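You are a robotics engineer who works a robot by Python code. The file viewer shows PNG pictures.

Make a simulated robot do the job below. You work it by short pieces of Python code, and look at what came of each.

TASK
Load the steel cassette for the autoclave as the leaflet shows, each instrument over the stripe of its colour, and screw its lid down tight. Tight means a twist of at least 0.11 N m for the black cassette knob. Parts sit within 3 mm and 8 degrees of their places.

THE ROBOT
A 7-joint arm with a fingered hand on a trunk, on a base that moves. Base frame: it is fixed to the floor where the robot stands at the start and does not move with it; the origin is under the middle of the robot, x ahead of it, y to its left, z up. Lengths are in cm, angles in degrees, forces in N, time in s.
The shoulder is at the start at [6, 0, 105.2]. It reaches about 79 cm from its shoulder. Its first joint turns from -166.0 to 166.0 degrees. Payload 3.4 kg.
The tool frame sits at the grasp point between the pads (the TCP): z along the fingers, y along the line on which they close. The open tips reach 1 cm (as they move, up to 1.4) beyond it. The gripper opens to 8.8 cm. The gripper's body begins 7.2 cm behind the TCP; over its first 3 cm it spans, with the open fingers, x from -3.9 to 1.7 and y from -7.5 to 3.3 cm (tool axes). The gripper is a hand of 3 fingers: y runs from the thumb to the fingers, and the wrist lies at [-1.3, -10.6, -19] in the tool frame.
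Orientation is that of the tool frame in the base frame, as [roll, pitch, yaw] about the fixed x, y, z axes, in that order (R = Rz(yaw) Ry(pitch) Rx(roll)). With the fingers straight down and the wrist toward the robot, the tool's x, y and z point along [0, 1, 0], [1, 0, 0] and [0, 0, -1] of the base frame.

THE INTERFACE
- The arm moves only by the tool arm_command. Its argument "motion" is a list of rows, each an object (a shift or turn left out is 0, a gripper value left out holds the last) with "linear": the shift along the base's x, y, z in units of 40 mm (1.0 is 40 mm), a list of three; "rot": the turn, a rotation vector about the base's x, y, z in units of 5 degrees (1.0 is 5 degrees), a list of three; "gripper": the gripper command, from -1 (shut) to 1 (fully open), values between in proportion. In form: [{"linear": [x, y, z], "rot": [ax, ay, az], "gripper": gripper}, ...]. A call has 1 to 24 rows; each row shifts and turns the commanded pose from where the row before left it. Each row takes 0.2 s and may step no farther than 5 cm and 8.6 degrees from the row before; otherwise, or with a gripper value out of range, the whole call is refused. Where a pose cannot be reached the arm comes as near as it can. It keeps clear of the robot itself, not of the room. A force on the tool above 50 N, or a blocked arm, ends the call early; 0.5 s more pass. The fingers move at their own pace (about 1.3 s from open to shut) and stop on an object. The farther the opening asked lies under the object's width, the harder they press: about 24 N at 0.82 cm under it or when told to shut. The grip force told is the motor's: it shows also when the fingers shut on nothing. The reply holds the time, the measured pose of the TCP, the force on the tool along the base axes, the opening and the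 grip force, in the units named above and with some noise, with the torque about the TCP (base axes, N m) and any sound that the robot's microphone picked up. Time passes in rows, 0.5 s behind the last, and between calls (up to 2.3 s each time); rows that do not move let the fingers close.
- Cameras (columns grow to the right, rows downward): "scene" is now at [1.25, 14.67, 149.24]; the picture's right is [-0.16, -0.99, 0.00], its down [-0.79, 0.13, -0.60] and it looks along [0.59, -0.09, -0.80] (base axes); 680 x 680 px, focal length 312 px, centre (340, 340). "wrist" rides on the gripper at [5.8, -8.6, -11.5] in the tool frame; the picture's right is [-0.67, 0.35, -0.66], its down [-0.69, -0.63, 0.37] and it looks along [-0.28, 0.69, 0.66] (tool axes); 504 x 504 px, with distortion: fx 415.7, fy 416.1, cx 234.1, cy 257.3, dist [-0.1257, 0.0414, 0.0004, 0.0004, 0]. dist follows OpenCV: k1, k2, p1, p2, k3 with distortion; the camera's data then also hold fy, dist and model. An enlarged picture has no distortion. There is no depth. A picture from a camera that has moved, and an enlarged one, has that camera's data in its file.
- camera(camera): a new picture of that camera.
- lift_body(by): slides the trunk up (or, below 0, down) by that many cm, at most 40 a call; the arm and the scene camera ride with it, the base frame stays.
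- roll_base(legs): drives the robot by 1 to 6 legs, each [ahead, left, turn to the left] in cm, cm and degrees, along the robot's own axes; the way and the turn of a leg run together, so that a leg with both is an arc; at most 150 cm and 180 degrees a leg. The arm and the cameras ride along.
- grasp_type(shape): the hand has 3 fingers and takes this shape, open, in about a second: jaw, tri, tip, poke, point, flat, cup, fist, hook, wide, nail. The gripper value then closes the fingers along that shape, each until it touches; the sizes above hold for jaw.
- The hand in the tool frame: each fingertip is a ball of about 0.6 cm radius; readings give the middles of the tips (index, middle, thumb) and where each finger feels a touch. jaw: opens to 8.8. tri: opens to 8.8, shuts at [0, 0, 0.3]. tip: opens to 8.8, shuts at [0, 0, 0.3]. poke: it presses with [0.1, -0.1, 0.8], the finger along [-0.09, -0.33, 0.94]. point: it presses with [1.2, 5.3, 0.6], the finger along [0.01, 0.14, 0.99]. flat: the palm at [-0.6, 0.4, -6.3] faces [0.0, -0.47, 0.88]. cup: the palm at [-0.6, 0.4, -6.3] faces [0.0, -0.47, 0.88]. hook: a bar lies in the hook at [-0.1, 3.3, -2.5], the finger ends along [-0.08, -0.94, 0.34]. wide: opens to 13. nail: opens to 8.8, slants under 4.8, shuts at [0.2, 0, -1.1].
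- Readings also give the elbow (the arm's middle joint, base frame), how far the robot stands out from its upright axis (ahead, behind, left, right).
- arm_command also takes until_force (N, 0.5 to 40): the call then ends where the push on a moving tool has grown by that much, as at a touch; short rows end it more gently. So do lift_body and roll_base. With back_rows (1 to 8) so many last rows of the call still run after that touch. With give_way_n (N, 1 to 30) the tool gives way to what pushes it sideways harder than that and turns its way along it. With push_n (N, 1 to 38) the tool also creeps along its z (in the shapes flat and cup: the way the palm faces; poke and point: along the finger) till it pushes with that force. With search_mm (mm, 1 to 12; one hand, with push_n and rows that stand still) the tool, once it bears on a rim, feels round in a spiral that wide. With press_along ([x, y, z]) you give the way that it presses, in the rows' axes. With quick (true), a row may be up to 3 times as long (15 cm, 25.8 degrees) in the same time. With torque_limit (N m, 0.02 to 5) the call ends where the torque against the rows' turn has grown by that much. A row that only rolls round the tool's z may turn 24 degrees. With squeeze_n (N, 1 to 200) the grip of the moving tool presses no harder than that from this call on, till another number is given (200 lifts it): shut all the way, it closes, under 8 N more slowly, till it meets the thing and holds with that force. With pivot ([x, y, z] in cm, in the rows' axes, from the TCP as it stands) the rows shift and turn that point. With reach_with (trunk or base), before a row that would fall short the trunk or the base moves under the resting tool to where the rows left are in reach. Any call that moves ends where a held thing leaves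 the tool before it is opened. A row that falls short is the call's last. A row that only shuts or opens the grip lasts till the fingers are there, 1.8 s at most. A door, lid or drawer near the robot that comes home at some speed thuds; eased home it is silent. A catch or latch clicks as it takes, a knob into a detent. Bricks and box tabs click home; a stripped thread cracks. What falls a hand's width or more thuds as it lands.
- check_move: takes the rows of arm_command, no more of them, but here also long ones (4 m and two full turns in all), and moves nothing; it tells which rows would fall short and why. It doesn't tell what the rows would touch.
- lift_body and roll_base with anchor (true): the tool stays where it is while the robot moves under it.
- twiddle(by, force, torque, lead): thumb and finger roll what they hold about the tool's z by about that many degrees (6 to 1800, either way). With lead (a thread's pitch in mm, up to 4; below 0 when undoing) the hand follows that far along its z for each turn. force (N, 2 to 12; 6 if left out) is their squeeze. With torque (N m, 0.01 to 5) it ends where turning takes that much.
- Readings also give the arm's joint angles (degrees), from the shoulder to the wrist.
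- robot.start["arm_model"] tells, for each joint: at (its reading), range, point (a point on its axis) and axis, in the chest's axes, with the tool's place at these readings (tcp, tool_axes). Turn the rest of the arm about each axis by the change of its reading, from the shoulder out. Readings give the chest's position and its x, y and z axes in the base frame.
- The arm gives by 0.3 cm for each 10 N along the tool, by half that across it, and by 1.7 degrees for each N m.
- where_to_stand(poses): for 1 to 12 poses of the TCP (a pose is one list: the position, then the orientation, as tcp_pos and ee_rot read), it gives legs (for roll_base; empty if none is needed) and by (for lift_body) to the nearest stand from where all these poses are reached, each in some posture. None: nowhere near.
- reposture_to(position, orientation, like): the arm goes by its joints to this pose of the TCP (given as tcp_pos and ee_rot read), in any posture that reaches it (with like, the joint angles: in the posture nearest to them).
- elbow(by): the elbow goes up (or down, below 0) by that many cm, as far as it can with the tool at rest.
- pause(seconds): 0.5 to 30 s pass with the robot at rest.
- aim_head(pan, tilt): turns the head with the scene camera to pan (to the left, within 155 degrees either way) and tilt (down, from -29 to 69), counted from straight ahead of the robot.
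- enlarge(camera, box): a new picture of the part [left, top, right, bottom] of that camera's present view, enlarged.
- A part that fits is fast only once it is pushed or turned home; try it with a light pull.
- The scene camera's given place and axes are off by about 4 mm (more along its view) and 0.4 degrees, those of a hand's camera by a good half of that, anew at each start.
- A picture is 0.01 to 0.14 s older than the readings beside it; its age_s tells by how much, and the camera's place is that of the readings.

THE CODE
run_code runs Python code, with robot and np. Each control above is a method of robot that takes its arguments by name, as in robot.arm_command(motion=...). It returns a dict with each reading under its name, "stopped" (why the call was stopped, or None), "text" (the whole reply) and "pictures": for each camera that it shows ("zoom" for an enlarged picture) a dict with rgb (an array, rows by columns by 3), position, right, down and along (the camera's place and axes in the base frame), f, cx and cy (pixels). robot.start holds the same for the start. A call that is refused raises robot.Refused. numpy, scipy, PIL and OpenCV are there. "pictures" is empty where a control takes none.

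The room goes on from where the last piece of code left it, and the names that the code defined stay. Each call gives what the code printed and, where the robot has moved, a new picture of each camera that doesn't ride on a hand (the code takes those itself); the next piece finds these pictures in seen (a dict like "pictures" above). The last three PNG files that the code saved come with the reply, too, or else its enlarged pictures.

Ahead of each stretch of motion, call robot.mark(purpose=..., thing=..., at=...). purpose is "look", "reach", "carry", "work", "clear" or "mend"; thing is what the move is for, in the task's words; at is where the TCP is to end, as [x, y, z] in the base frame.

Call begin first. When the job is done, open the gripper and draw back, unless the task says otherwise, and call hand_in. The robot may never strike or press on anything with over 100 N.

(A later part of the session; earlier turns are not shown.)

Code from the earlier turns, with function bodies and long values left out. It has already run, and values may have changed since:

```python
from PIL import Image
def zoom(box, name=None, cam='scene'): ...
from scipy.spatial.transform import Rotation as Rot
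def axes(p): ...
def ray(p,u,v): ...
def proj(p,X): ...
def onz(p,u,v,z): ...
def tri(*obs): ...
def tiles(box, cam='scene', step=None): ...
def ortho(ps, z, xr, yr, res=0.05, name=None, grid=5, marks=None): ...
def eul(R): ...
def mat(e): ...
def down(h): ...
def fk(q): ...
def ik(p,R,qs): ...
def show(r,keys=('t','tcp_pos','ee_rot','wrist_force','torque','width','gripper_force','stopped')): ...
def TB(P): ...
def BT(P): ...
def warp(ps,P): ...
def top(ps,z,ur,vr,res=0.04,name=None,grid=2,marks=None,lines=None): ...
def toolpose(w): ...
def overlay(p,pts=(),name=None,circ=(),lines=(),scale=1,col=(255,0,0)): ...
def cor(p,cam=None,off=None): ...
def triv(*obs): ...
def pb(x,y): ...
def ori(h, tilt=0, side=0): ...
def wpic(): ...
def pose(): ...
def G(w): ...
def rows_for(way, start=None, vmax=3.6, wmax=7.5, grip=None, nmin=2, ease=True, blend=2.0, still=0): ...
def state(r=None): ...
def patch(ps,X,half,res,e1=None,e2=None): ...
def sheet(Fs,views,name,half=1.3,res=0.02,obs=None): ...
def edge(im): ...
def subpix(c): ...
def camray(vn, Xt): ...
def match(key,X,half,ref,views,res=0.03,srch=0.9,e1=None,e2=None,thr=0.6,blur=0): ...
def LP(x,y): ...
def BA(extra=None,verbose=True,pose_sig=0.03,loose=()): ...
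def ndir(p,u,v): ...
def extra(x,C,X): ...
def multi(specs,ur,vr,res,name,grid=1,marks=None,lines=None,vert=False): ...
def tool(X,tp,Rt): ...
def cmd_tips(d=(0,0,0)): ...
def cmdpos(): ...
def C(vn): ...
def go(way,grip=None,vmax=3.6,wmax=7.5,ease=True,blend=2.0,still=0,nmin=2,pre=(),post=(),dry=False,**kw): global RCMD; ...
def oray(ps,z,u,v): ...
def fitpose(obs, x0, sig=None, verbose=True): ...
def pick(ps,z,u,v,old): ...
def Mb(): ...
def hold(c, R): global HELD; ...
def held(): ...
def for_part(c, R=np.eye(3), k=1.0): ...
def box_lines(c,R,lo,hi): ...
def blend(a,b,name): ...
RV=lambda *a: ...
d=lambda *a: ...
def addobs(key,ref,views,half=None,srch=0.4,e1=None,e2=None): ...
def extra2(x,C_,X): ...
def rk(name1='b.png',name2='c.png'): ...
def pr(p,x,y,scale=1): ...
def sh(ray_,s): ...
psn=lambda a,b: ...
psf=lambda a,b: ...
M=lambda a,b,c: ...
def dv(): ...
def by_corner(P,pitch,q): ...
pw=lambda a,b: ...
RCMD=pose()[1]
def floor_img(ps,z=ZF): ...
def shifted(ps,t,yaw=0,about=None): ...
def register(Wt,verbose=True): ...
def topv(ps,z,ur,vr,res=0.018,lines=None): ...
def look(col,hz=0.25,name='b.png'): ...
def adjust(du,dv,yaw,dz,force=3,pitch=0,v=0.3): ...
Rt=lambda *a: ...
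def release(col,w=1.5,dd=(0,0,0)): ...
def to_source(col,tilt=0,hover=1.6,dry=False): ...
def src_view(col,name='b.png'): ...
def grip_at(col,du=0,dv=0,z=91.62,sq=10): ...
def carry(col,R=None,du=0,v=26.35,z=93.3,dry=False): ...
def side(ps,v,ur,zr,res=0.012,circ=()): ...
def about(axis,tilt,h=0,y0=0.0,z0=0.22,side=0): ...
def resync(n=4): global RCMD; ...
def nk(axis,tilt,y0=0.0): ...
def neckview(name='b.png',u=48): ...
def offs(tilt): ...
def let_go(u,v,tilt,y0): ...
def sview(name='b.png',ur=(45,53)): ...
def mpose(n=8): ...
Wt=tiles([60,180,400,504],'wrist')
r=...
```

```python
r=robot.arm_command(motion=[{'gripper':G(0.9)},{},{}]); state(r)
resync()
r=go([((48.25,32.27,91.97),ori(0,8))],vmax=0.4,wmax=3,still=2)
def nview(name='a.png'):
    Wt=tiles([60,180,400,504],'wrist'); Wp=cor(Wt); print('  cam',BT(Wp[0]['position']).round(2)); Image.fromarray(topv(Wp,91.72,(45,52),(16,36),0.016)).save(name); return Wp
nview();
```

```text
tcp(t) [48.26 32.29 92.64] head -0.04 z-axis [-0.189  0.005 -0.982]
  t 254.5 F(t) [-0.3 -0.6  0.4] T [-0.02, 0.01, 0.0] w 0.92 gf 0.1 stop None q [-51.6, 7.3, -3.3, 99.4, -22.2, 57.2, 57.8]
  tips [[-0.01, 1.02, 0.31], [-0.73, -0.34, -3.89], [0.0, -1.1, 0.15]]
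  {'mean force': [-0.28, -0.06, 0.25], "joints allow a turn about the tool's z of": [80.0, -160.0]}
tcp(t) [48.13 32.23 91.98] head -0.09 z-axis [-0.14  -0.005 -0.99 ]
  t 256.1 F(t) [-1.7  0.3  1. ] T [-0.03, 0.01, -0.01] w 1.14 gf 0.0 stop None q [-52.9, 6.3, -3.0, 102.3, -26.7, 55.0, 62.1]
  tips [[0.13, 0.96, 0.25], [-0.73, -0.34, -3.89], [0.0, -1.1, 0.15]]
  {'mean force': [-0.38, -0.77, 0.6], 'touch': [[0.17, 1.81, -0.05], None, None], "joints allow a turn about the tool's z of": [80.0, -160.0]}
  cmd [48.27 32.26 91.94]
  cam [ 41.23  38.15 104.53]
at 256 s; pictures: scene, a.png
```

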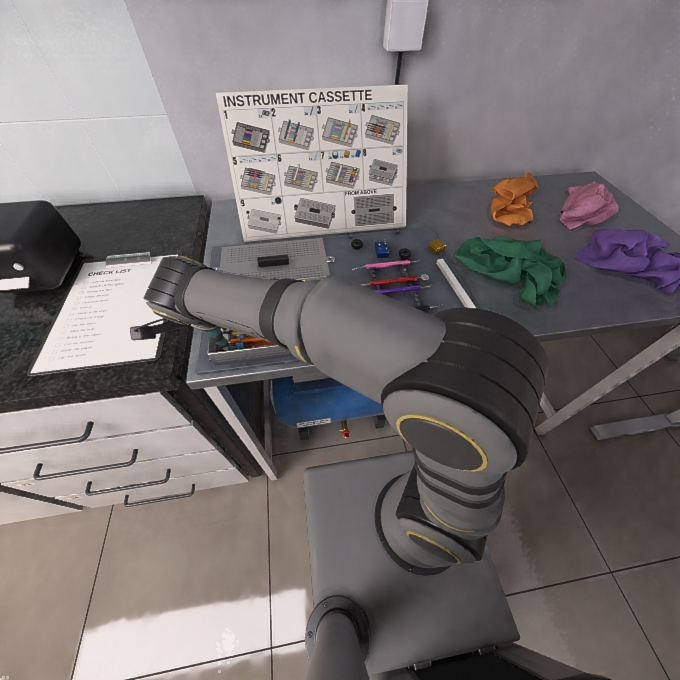

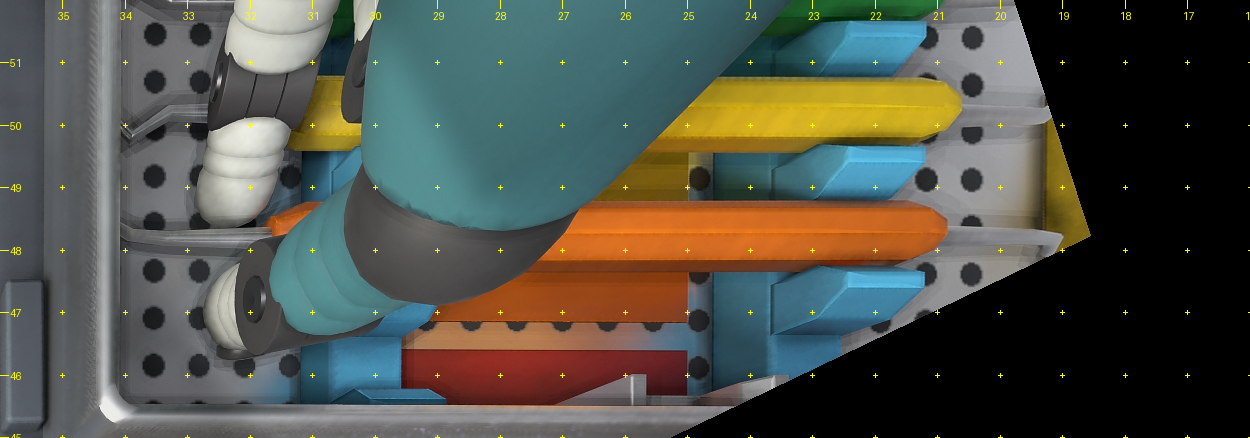

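```python
r=robot.arm_command(motion=[{'gripper':G(0.0)},{},{}],squeeze_n=6); state(r); nview();
```

```text
tcp(t) [48.15 32.31 92.11] head -0.31 z-axis [-0.14  -0.006 -0.99 ]
  t 257.5 F(t) [ 0.9 -0.6  0.5] T [-0.02, -0.02, 0.03] w 0.01 gf 6.0 stop None q [-52.9, 6.4, -3.1, 102.3, -26.7, 55.0, 62.1]
  tips [[0.22, 0.35, 0.4], [-0.71, -0.3, -4.53], [-0.03, -0.72, 0.2]]
  {'mean force': [0.46, 0.21, 0.27], 'touch': [[0.15, 0.14, 0.45], None, [-0.01, -0.14, 0.19]], "joints allow a turn about the tool's z of": [80.0, -160.0]}
  cam [ 41.28  38.27 104.65]
at 257 s; pictures: scene, a.png
```

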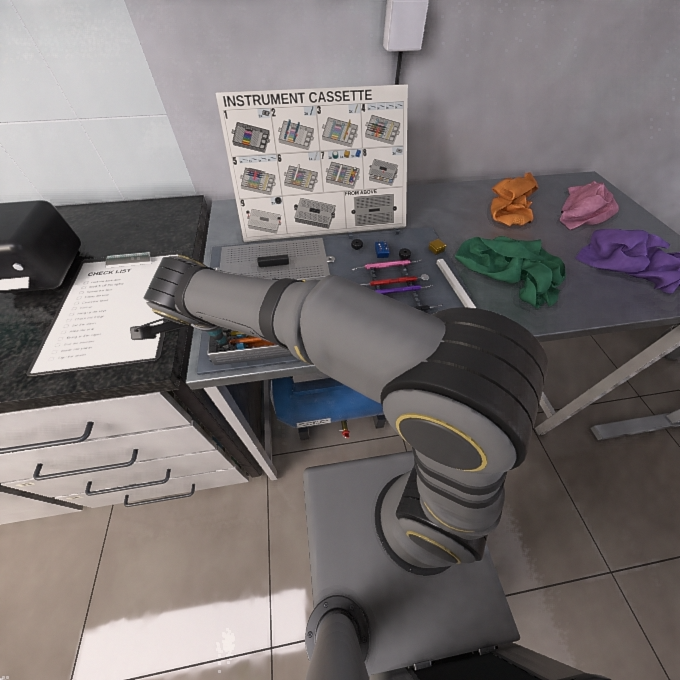

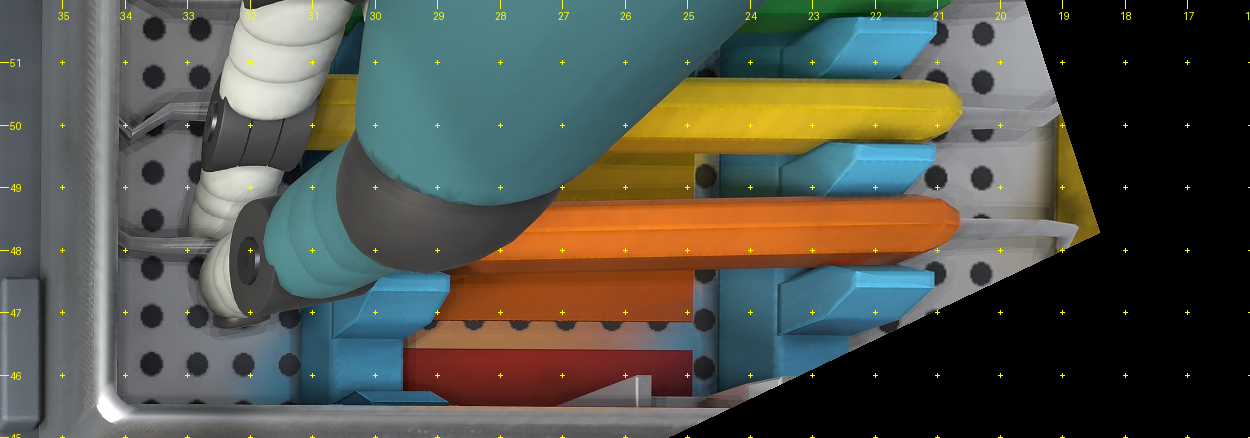

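```python
r=go([nk((48.05,32.27,92.1),7,-0.1),nk((48.12,32.25,92.45),-10,-0.1),nk((48.18,32.25,92.55),-29,-0.1)],vmax=0.5,wmax=6,blend=0.2,still=1,until_force=4)
sview()
```

```text
tcp(t) [48.27 32.17 93.03] head 0.07 z-axis [ 0.488 -0.006 -0.873]
  t 260.0 F(t) [-0.5 -0.4 -0.1] T [0.0, 0.02, 0.02] w 0.01 gf 6.0 stop None q [-61.3, 0.3, 4.0, 125.0, -82.6, 56.9, 117.6]
  tips [[0.09, 0.31, 0.45], [-0.75, -0.19, -4.82], [0.06, -0.73, 0.21]]
  {'touch': [[0.15, 0.02, 0.39], None, [0.0, -0.11, 0.3]], "joints allow a turn about the tool's z of": [100.0, -50.0]}
  cmd [48.25 32.32 93.06]
  wrist cam [35.2 38.1 98.8]
at 260 s; pictures: scene, b.png
```

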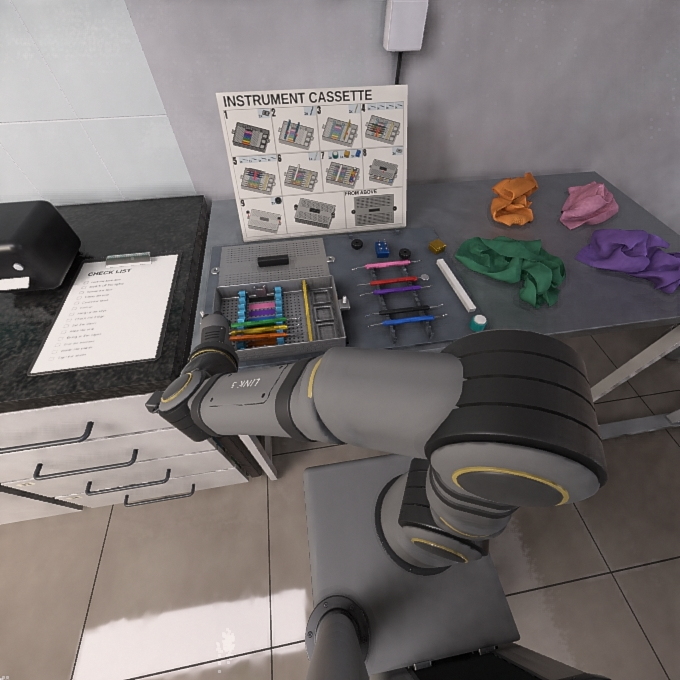

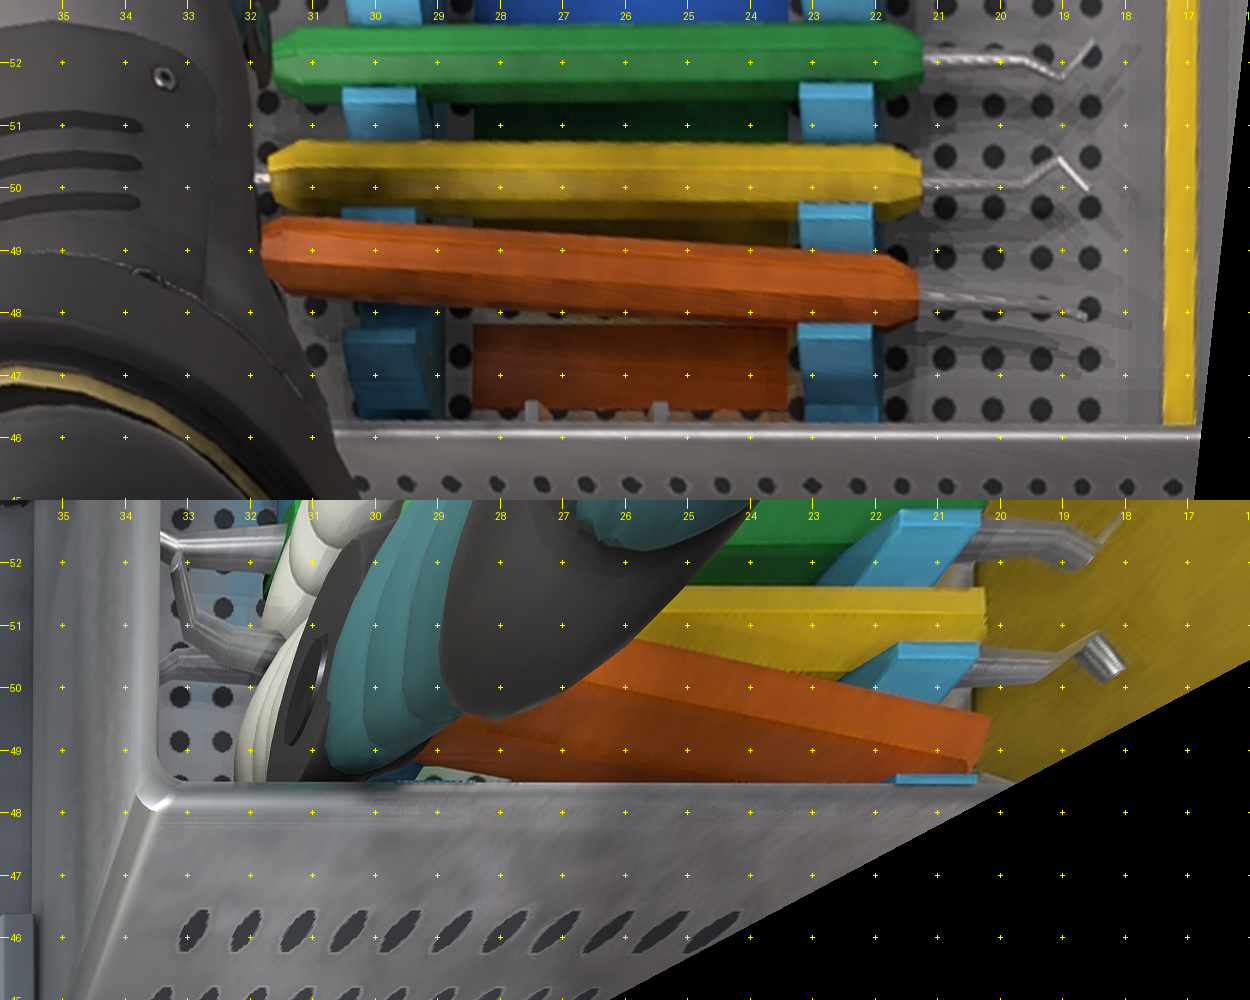

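```python
yv=BT(RCMD[:,1])
r=robot.arm_command(motion=[{'gripper':G(1.25),'linear':d(*(0.3*yv+[0.05,0,0]))},{'linear':d(*(0.15*yv))},{}]); state(r)
r=go([nk((48.15,32.25,92.85),-10,-0.2),((48.15,32.27,92.9),ori(0,8))],vmax=0.6,wmax=7,blend=0.2,still=1,ease=False,grip=lambda s:0.9 if s>0.7 else None)
nview();
```

```text
tcp(t) [48.69 32.33 93.18] head 0.00 z-axis [ 0.486 -0.004 -0.874]
  t 261.1 F(t) [ 0.2 -0.1  0.1] T [-0.03, 0.01, 0.01] w 1.18 gf 0.0 stop None q [-60.8, 0.6, 3.6, 124.1, -82.6, 56.4, 116.8]
  tips [[0.0, 1.16, 0.42], [-0.68, -0.37, -4.44], [-0.05, -1.24, 0.18]]
  {'touch': [None, None, [0.11, -3.0, -2.03]], "joints allow a turn about the tool's z of": [150.0, -50.0]}
tcp(t) [47.97 32.25 92.86] head -0.24 z-axis [-0.139 -0.008 -0.99 ]
  t 262.8 F(t) [0.  0.6 0.3] T [0.0, 0.05, -0.02] w 0.64 gf 0.0 stop None q [-52.0, 5.9, -1.8, 101.3, -26.6, 56.7, 61.7]
  tips [[-0.08, 1.08, 0.5], [-0.7, -0.29, -4.06], [0.05, -1.15, 0.3]]
  {"joints allow a turn about the tool's z of": [80.0, -160.0]}
  cmd [48.12 32.27 92.85]
  cam [ 41.07  38.23 105.38]
at 263 s; pictures: scene, a.png
```

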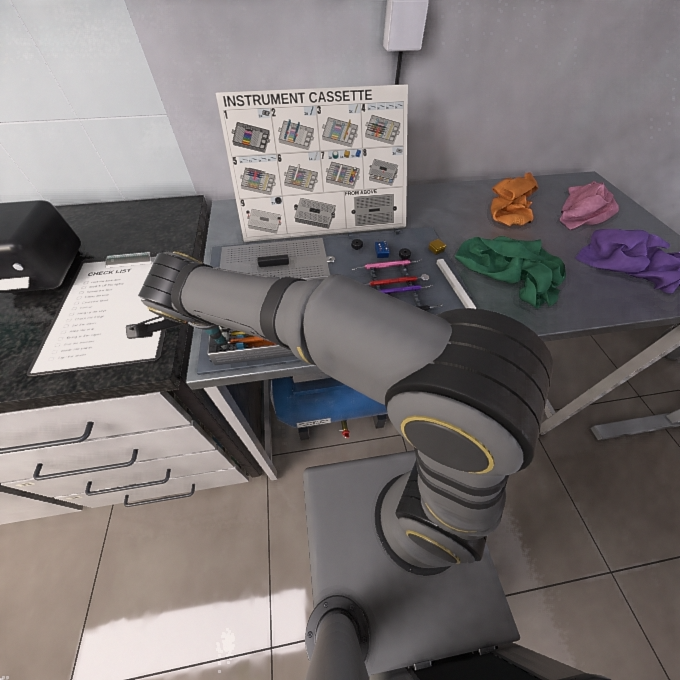

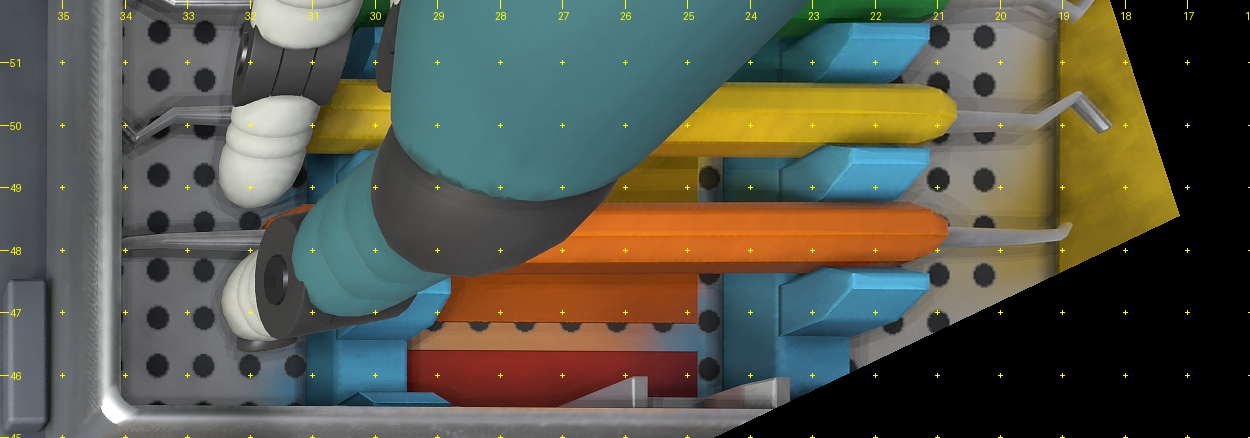

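```python
r=go([((48.24,32.42,91.97),None)],vmax=0.4,wmax=3,still=2)
r=robot.arm_command(motion=[{'gripper':G(0.0)},{},{}],squeeze_n=6); state(r); nview();
```

```text
tcp(t) [48.11 32.33 91.99] head -0.26 z-axis [-0.14  -0.008 -0.99 ]
  t 264.0 F(t) [-0.6 -0.3  0.5] T [-0.04, 0.03, 0.02] w 0.63 gf 0.0 stop None q [-52.0, 6.5, -1.8, 102.2, -27.0, 55.2, 62.5]
  tips [[-0.01, 1.08, 0.37], [-0.7, -0.29, -4.06], [0.05, -1.15, 0.3]]
  {'mean force': [-0.13, -0.67, 1.08], 'touch': [[0.2, 1.79, 0.02], None, None], "joints allow a turn about the tool's z of": [80.0, -160.0]}
  cmd [48.22 32.39 91.93]
tcp(t) [48.13 32.35 91.97] head -0.26 z-axis [-0.14  -0.008 -0.99 ]
  t 265.6 F(t) [-0.  -0.2 -0.2] T [-0.04, 0.02, -0.01] w 0.0 gf 6.3 stop None q [-52.0, 6.5, -1.8, 102.2, -27.0, 55.2, 62.5]
  tips [[0.15, 0.41, 0.31], [-0.78, -0.23, -4.77], [0.07, -0.34, 0.18]]
  {'mean force': [-0.06, -0.16, 0.12], "joints allow a turn about the tool's z of": [80.0, -160.0]}
  cam [ 41.25  38.33 104.5 ]
at 266 s; pictures: scene, a.png
```

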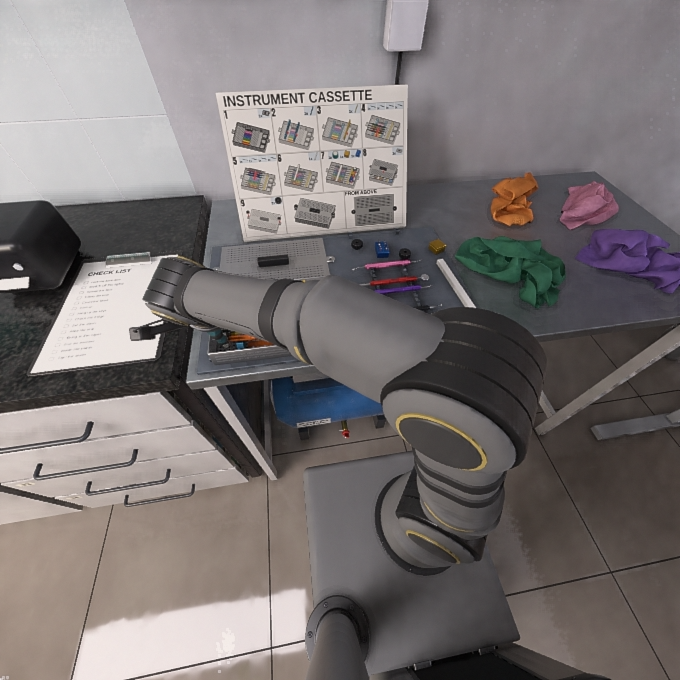

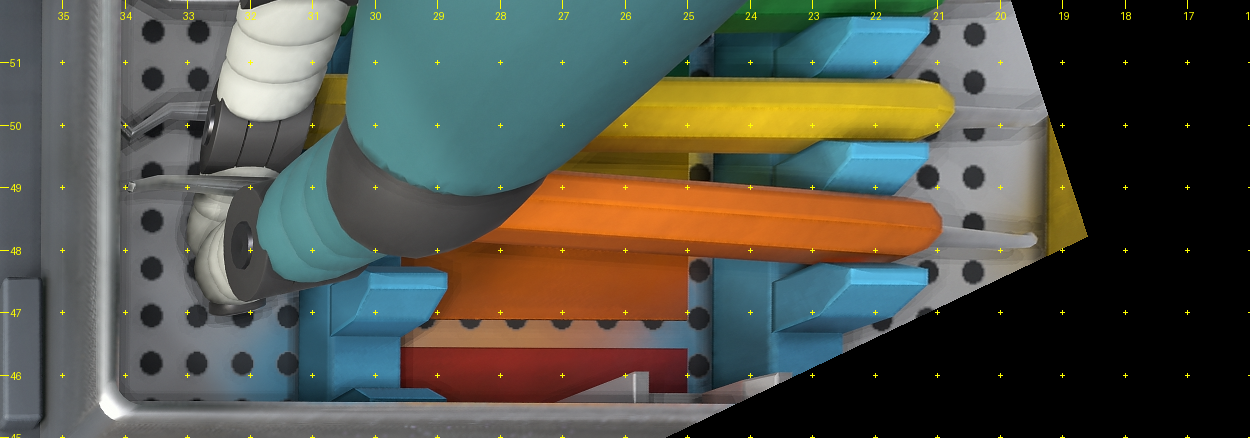

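```python
r=robot.arm_command(motion=[{'gripper':G(0.9),'linear':d(-0.03,0,0)},{},{'linear':d(0,0,0.1)},{},{}]); state(r); print(BT(cmdpos()).round(2)); nview();
```

```text
tcp(t) [48.07 32.3  92.05] head -0.29 z-axis [-0.136 -0.009 -0.991]
  t 267.4 F(t) [-0.2  0.8 -0.5] T [0.04, 0.0, -0.01] w 0.93 gf 0.1 stop None q [-52.0, 6.5, -1.8, 102.1, -27.0, 55.4, 62.5]
  tips [[-0.01, 0.93, 0.37], [-0.77, -0.4, -4.02], [-0.03, -1.1, 0.16]]
  {'mean force': [-0.77, 0.1, 0.45], 'touch': [[0.2, 1.85, 0.03], None, None], "joints allow a turn about the tool's z of": [80.0, -160.0]}
[48.22 32.43 92.03]
  cam [ 41.15  38.29 104.55]
at 267 s; pictures: scene, a.png
```

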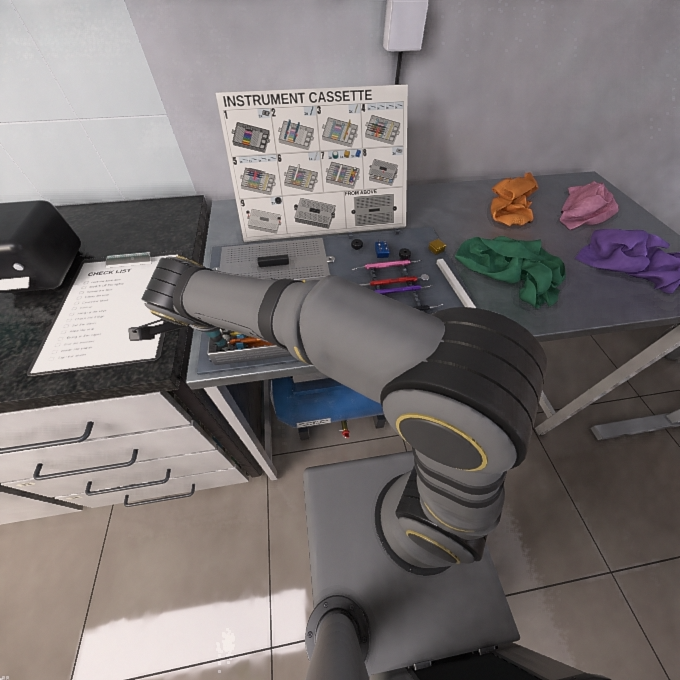

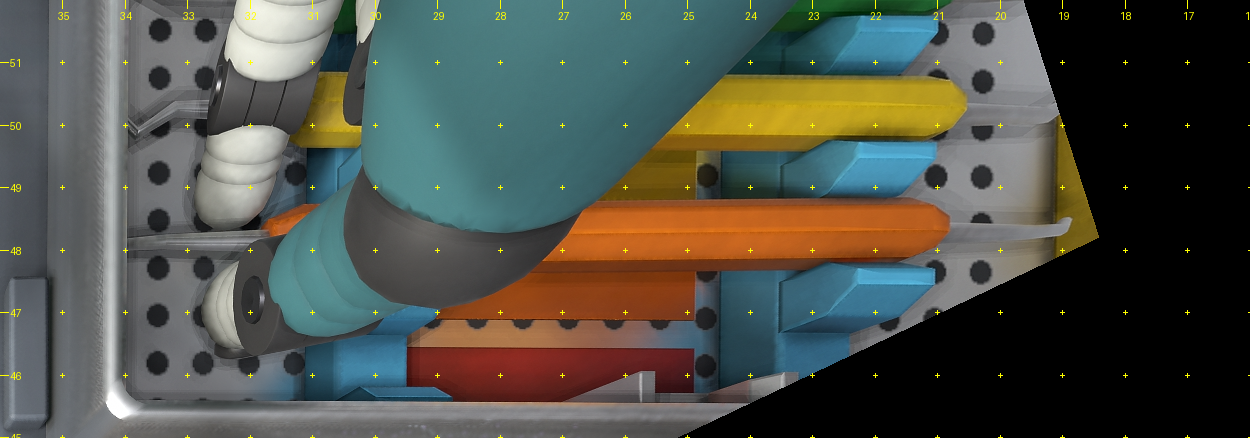

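```python
r=robot.arm_command(motion=[{'gripper':G(0.3),'linear':d(0.03,0,0.03)},{},{},{}],squeeze_n=5); state(r); nview();
```

```text
tcp(t) [48.19 32.51 92.19] head -0.24 z-axis [-0.139 -0.008 -0.99 ]
  t 268.7 F(t) [0.4 0.  0.6] T [0.02, 0.0, -0.02] w 0.49 gf 5.0 stop None q [-52.0, 6.6, -1.8, 101.8, -27.0, 55.5, 62.4]
  tips [[0.11, 0.67, 0.3], [-0.78, -0.32, -4.64], [0.0, -0.71, 0.26]]
  {'mean force': [1.29, -0.03, 0.61], 'touch': [[0.08, 0.12, 0.51], None, [0.12, -0.34, 0.4]], "joints allow a turn about the tool's z of": [80.0, -160.0]}
  cam [ 41.29  38.49 104.71]
at 269 s; pictures: scene, a.png
```

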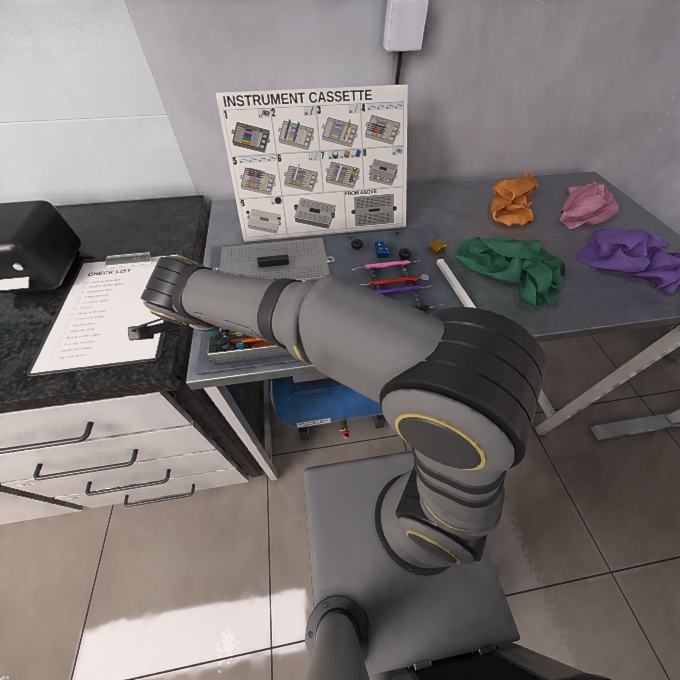

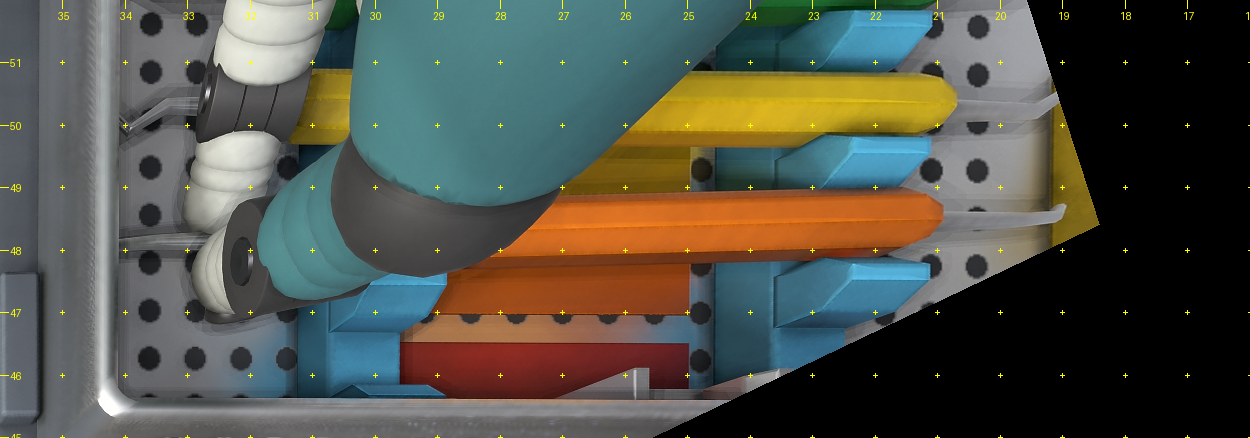

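```python
p=BT(cmdpos())
r=robot.arm_command(motion=[{'linear':d(0.16,0,-0.03)},{},{'linear':d(0.02,-0.03,0.15)},{'linear':d(0.02,-0.05,0.3)},{}]); state(r)
if r.get('touch') and r['touch'][0] is not None and r['touch'][2] is not None:
    r=go([nk((48.15,32.2,92.35),-10,-0.1),nk((48.18,32.1,92.3),-27,-0.1)],vmax=0.5,wmax=6,blend=0.2,still=1,until_force=4)
    sview()
else: nview()
```

```text
tcp(t) [48.29 32.28 92.38] head -0.21 z-axis [-0.14  -0.008 -0.99 ]
  t 270.2 F(t) [0.5 0.1 0. ] T [-0.01, 0.0, -0.03] w 0.35 gf 0.1 stop stopped in row 5: the held thing left the tool; the commanded pose is now the measured one q [-51.8, 6.6, -1.8, 101.3, -26.7, 55.9, 61.8]
  tips [[0.13, 0.74, 0.28], [-0.69, -0.41, -4.26], [0.01, -0.82, 0.32]]
  {"joints allow a turn about the tool's z of": [80.0, -160.0], 'stopped in row 5': 'the held thing left the tool; the commanded pose is now the measured one'}
  cam [ 41.4   38.26 104.91]
at 270 s; pictures: scene, a.png
```

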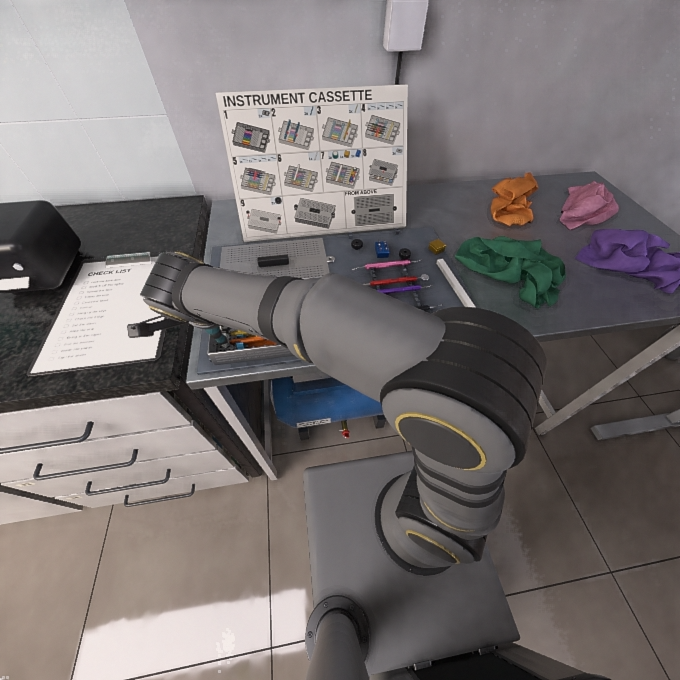

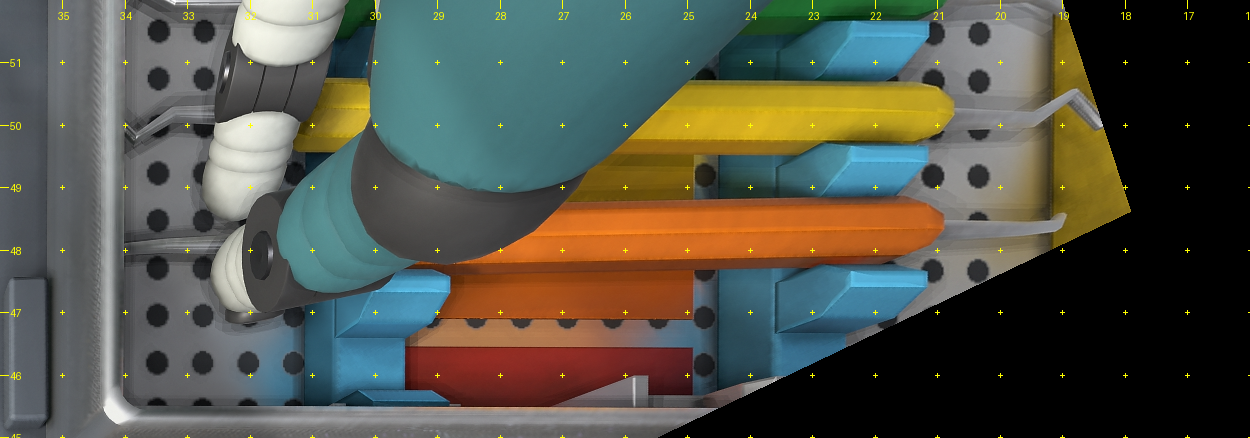

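```python
resync()
r=go([((48.2,32.4,91.97),ori(0,8))],vmax=0.3,wmax=3,still=2,grip=0.8)
r=robot.arm_command(motion=[{'gripper':G(0.33)},{},{}],squeeze_n=6); state(r); nview();
```

```text
tcp(t) [48.22 32.47 92.14] head -0.15 z-axis [-0.138  0.001 -0.99 ]
  t 271.4 F(t) [0.3 0.  0.2] T [0.01, 0.0, -0.02] w 0.73 gf 0.2 stop None q [-51.9, 6.3, -1.7, 102.4, -27.0, 54.8, 62.7]
  tips [[0.04, 0.91, 0.32], [-0.71, -0.32, -3.99], [0.03, -0.99, 0.28]]
  {'mean force': [0.05, -0.21, 0.08], 'touch': [[0.23, 1.83, 0.03], None, None], "joints allow a turn about the tool's z of": [80.0, -160.0]}
  cmd [48.18 32.43 92.  ]
tcp(t) [48.25 32.42 92.12] head -0.17 z-axis [-0.138  0.001 -0.99 ]
  t 272.6 F(t) [0.6 0.3 0.2] T [-0.01, -0.01, 0.0] w 0.71 gf 6.0 stop None q [-51.9, 6.3, -1.8, 102.5, -26.9, 54.8, 62.7]
  tips [[0.05, 0.66, 0.35], [-0.74, -0.29, -4.68], [0.01, -0.72, 0.09]]
  {'mean force': [0.04, -0.16, 0.16], 'touch': [[0.07, 0.33, 0.29], None, [0.1, -0.27, 0.3]], "joints allow a turn about the tool's z of": [80.0, -160.0]}
  cam [ 41.35  38.28 104.7 ]
at 273 s; pictures: scene, a.png
```

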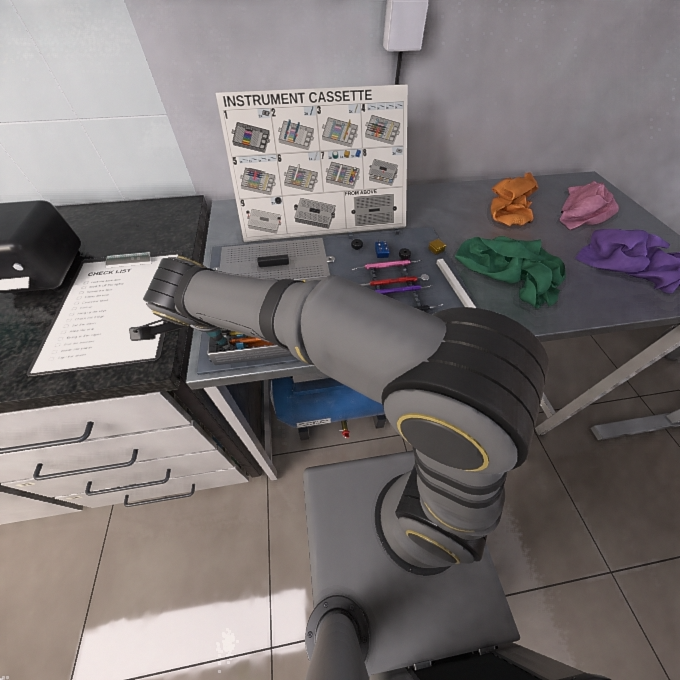

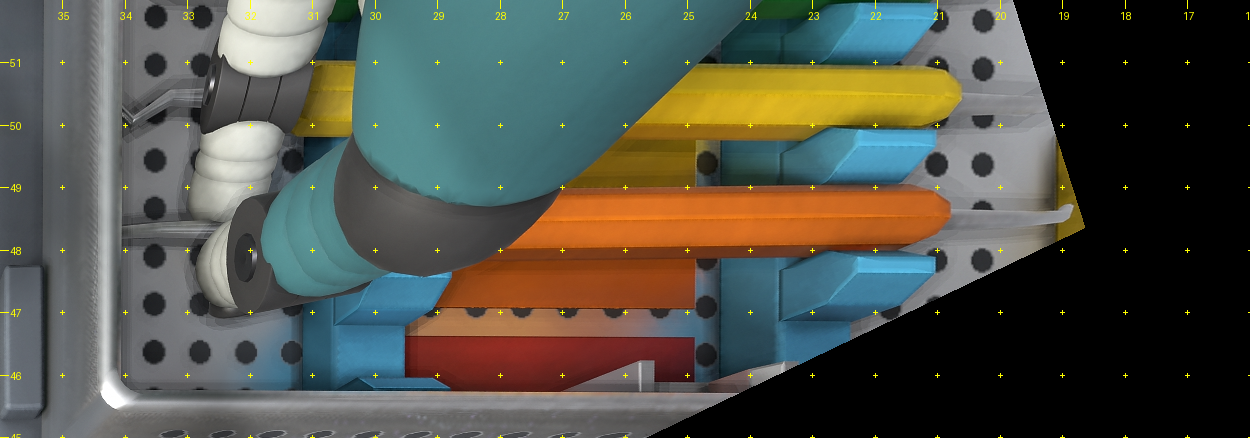

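```python
r=robot.arm_command(motion=[{'linear':d(0.02,-0.02,0.12)},{'linear':d(0.03,-0.05,0.25)},{}]); state(r)
if not r['stopped'] and r.get('touch') and r['touch'][0] is not None and r['touch'][2] is not None:
    r=go([nk((48.1,32.2,92.25),-8,0.0),nk((48.15,32.1,92.25),-25,0.0)],vmax=0.5,wmax=6,blend=0.2,still=1,until_force=4)
    sview()
else: nview()
```

```text
tcp(t) [48.12 32.41 92.36] head -0.25 z-axis [-0.138  0.    -0.99 ]
  t 273.4 F(t) [-1.1  0.4  0. ] T [0.0, 0.03, 0.0] w 0.71 gf 6.2 stop None q [-51.8, 6.1, -1.7, 102.0, -26.7, 55.3, 62.2]
  tips [[0.05, 0.66, 0.35], [-0.67, -0.27, -4.94], [-0.05, -0.64, 0.02]]
  {'touch': [[0.16, 0.4, 0.34], None, [0.12, -0.28, 0.39]], "joints allow a turn about the tool's z of": [80.0, -160.0]}
tcp(t) [48.16 32.36 92.76] head 0.07 z-axis [ 0.03  -0.001 -1.   ]
  t 274.7 F(t) [ 0.6 -1.   0.5] T [0.03, -0.02, 0.0] w 0.41 gf 6.3 stop stopped in row 5: the held thing left the tool; the commanded pose is now the measured one q [-54.8, 2.4, -0.5, 108.8, -40.3, 51.4, 75.2]
  tips [[0.18, 0.39, 0.2], [-0.73, -0.3, -4.35], [0.08, -0.4, 0.11]]
  {"joints allow a turn about the tool's z of": [100.0, -40.0], 'stopped in row 5': 'the held thing left the tool; the commanded pose is now the measured one'}
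  cmd [48.15 32.4  92.75]
  wrist cam [ 39.2  38.2 104. ]
at 275 s; pictures: scene, b.png
```

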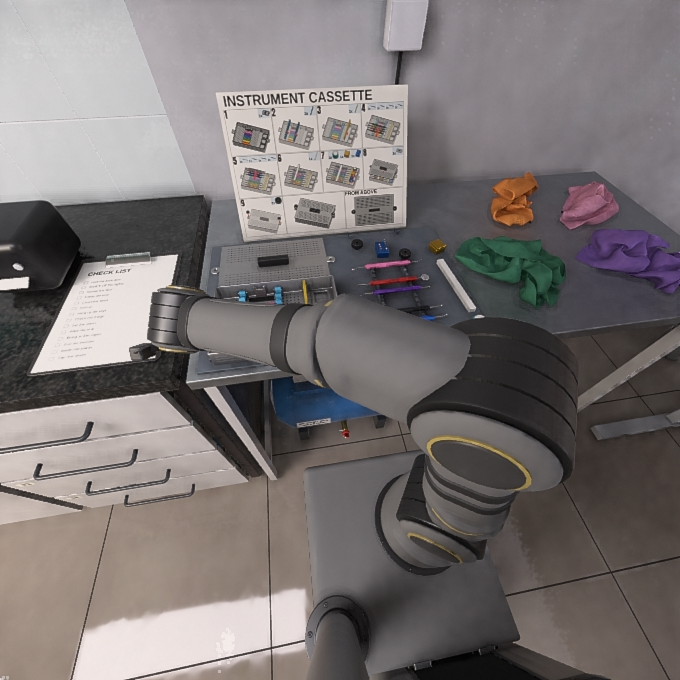

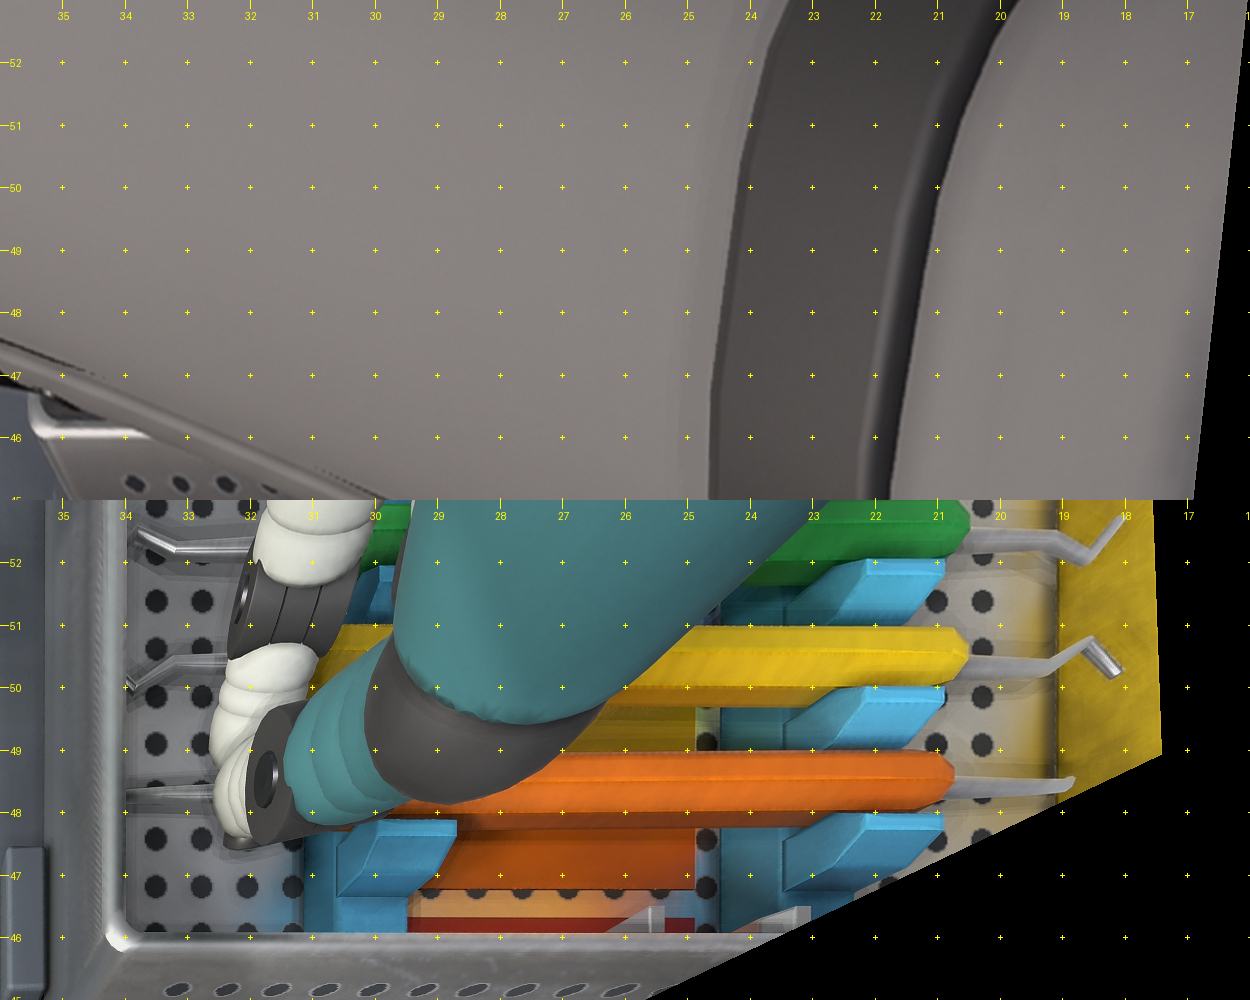

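```python
resync()
r=go([((48.15,32.4,92.8),ori(0,11))],vmax=0.3,wmax=6,still=1,grip=0.8,ease=False)
r=go([((48.14,32.4,92.2),ori(0,13)),((48.14,32.4,91.97),ori(0,18))],vmax=0.3,wmax=3,still=2,blend=0.1)
nview('b.png')
r=robot.arm_command(motion=[{'gripper':G(0.2),'linear':d(0.11,0,-0.04)},{},{}],squeeze_n=6); state(r); nview();
```

```text
tcp(t) [48.07 32.43 92.79] head -0.12 z-axis [-0.189  0.004 -0.982]
  t 276.0 F(t) [ 0.4  0.3 -0.2] T [-0.02, -0.02, 0.0] w 0.69 gf 0.0 stop None q [-50.6, 7.2, -1.7, 99.2, -22.8, 57.7, 58.5]
  tips [[-0.03, 1.04, 0.3], [-0.72, -0.36, -4.01], [-0.03, -1.08, 0.31]]
  {"joints allow a turn about the tool's z of": [80.0, -160.0]}
  cmd [48.15 32.4  92.78]
tcp(t) [48.19 32.21 92.01] head -0.04 z-axis [-0.303  0.002 -0.953]
  t 277.4 F(t) [-0.  -0.1  0.2] T [-0.01, -0.03, -0.01] w 0.69 gf 0.1 stop None q [-47.7, 10.9, -1.8, 94.9, -15.2, 61.3, 51.7]
  tips [[-0.01, 0.96, 0.26], [-0.72, -0.36, -4.01], [-0.03, -1.08, 0.31]]
  {'mean force': [0.06, -0.2, -0.02], "joints allow a turn about the tool's z of": [70.0, -150.0]}
  cmd [48.18 32.43 91.95]
  cam [ 43.49  38.05 105.57]
tcp(t) [48.3  32.32 91.93] head 0.03 z-axis [-0.301  0.002 -0.954]
  t 278.4 F(t) [-0.2  0.   0.2] T [-0.02, -0.05, 0.02] w 0.85 gf 5.8 stop None q [-47.7, 11.1, -1.9, 94.7, -15.3, 61.3, 51.7]
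  tips [[0.06, 0.54, 0.22], [-0.74, -0.37, -4.5], [0.0, -0.72, 0.09]]
  {'mean force': [-0.38, -0.3, 0.92], 'touch': [[0.21, 0.36, 0.24], None, [0.1, -0.17, 0.34]], "joints allow a turn about the tool's z of": [70.0, -150.0]}
  cam [ 43.57  38.14 105.49]
at 278 s; pictures: scene, b.png, a.png
```

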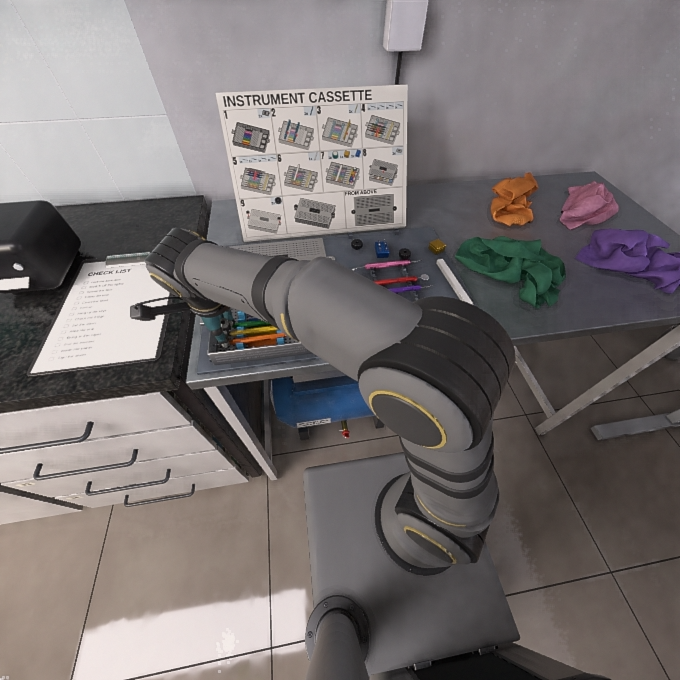

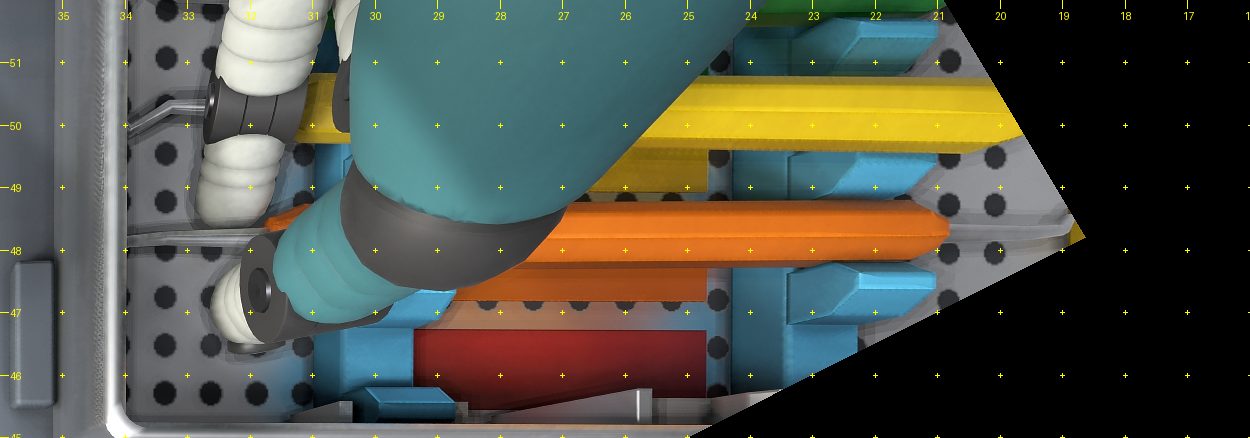

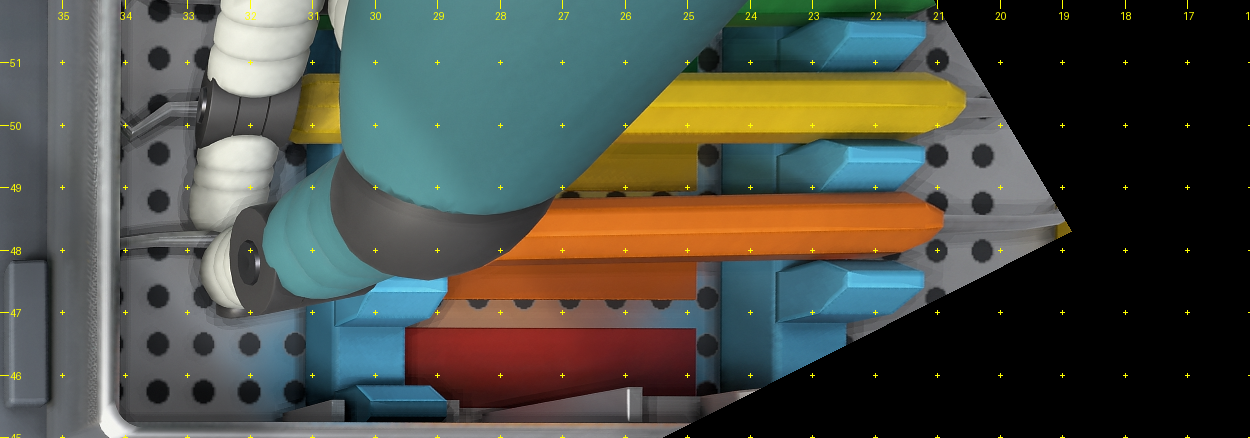

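```python
def held2(r): return (not r['stopped']) and bool(r.get('touch')) and r['touch'][0] is not None and r['touch'][2] is not None
r=go([nk((48.02,32.2,91.95),14,0.05)],vmax=0.2,wmax=2,still=1,ease=False)
if held2(r): r=go([nk((48.05,32.12,92.1),-3,0.05)],vmax=0.3,wmax=4,still=1,ease=False)
nview('b.png');
```

```text
tcp(t) [48.14 32.11 92.33] head -0.12 z-axis [-0.241  0.002 -0.971]
  t 279.8 F(t) [-0.3  0.7  0.9] T [0.01, 0.01, 0.01] w 0.53 gf 3.4 stop None q [-49.1, 8.5, -1.8, 97.9, -19.3, 58.9, 55.1]
  tips [[0.06, 0.54, 0.22], [-0.73, -0.34, -4.2], [0.01, -0.51, 0.23]]
  {'touch': [[-0.09, 0.3, 0.48], None, [0.0, 0.02, 0.41]], "joints allow a turn about the tool's z of": [80.0, -160.0]}
  cmd [48.2  32.2  92.33]
tcp(t) [48.06 32.14 92.5 ] head -0.25 z-axis [ 0.057  0.002 -0.998]
  t 282.0 F(t) [0.5 0.2 1.2] T [0.02, 0.01, 0.0] w 0.32 gf 5.0 stop stopped in row 6: the held thing left the tool; the commanded pose is now the measured one q [-54.7, 1.7, 0.1, 110.5, -43.0, 50.6, 78.0]
  tips [[0.16, 0.39, 0.2], [-0.73, -0.3, -4.52], [0.03, -0.27, 0.07]]
  {"joints allow a turn about the tool's z of": [100.0, -30.0], 'stopped in row 6': 'the held thing left the tool; the commanded pose is now the measured one'}
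  cmd [48.17 32.15 92.46]
  cam [ 38.85  37.99 103.51]
at 282 s; pictures: scene, b.png
```

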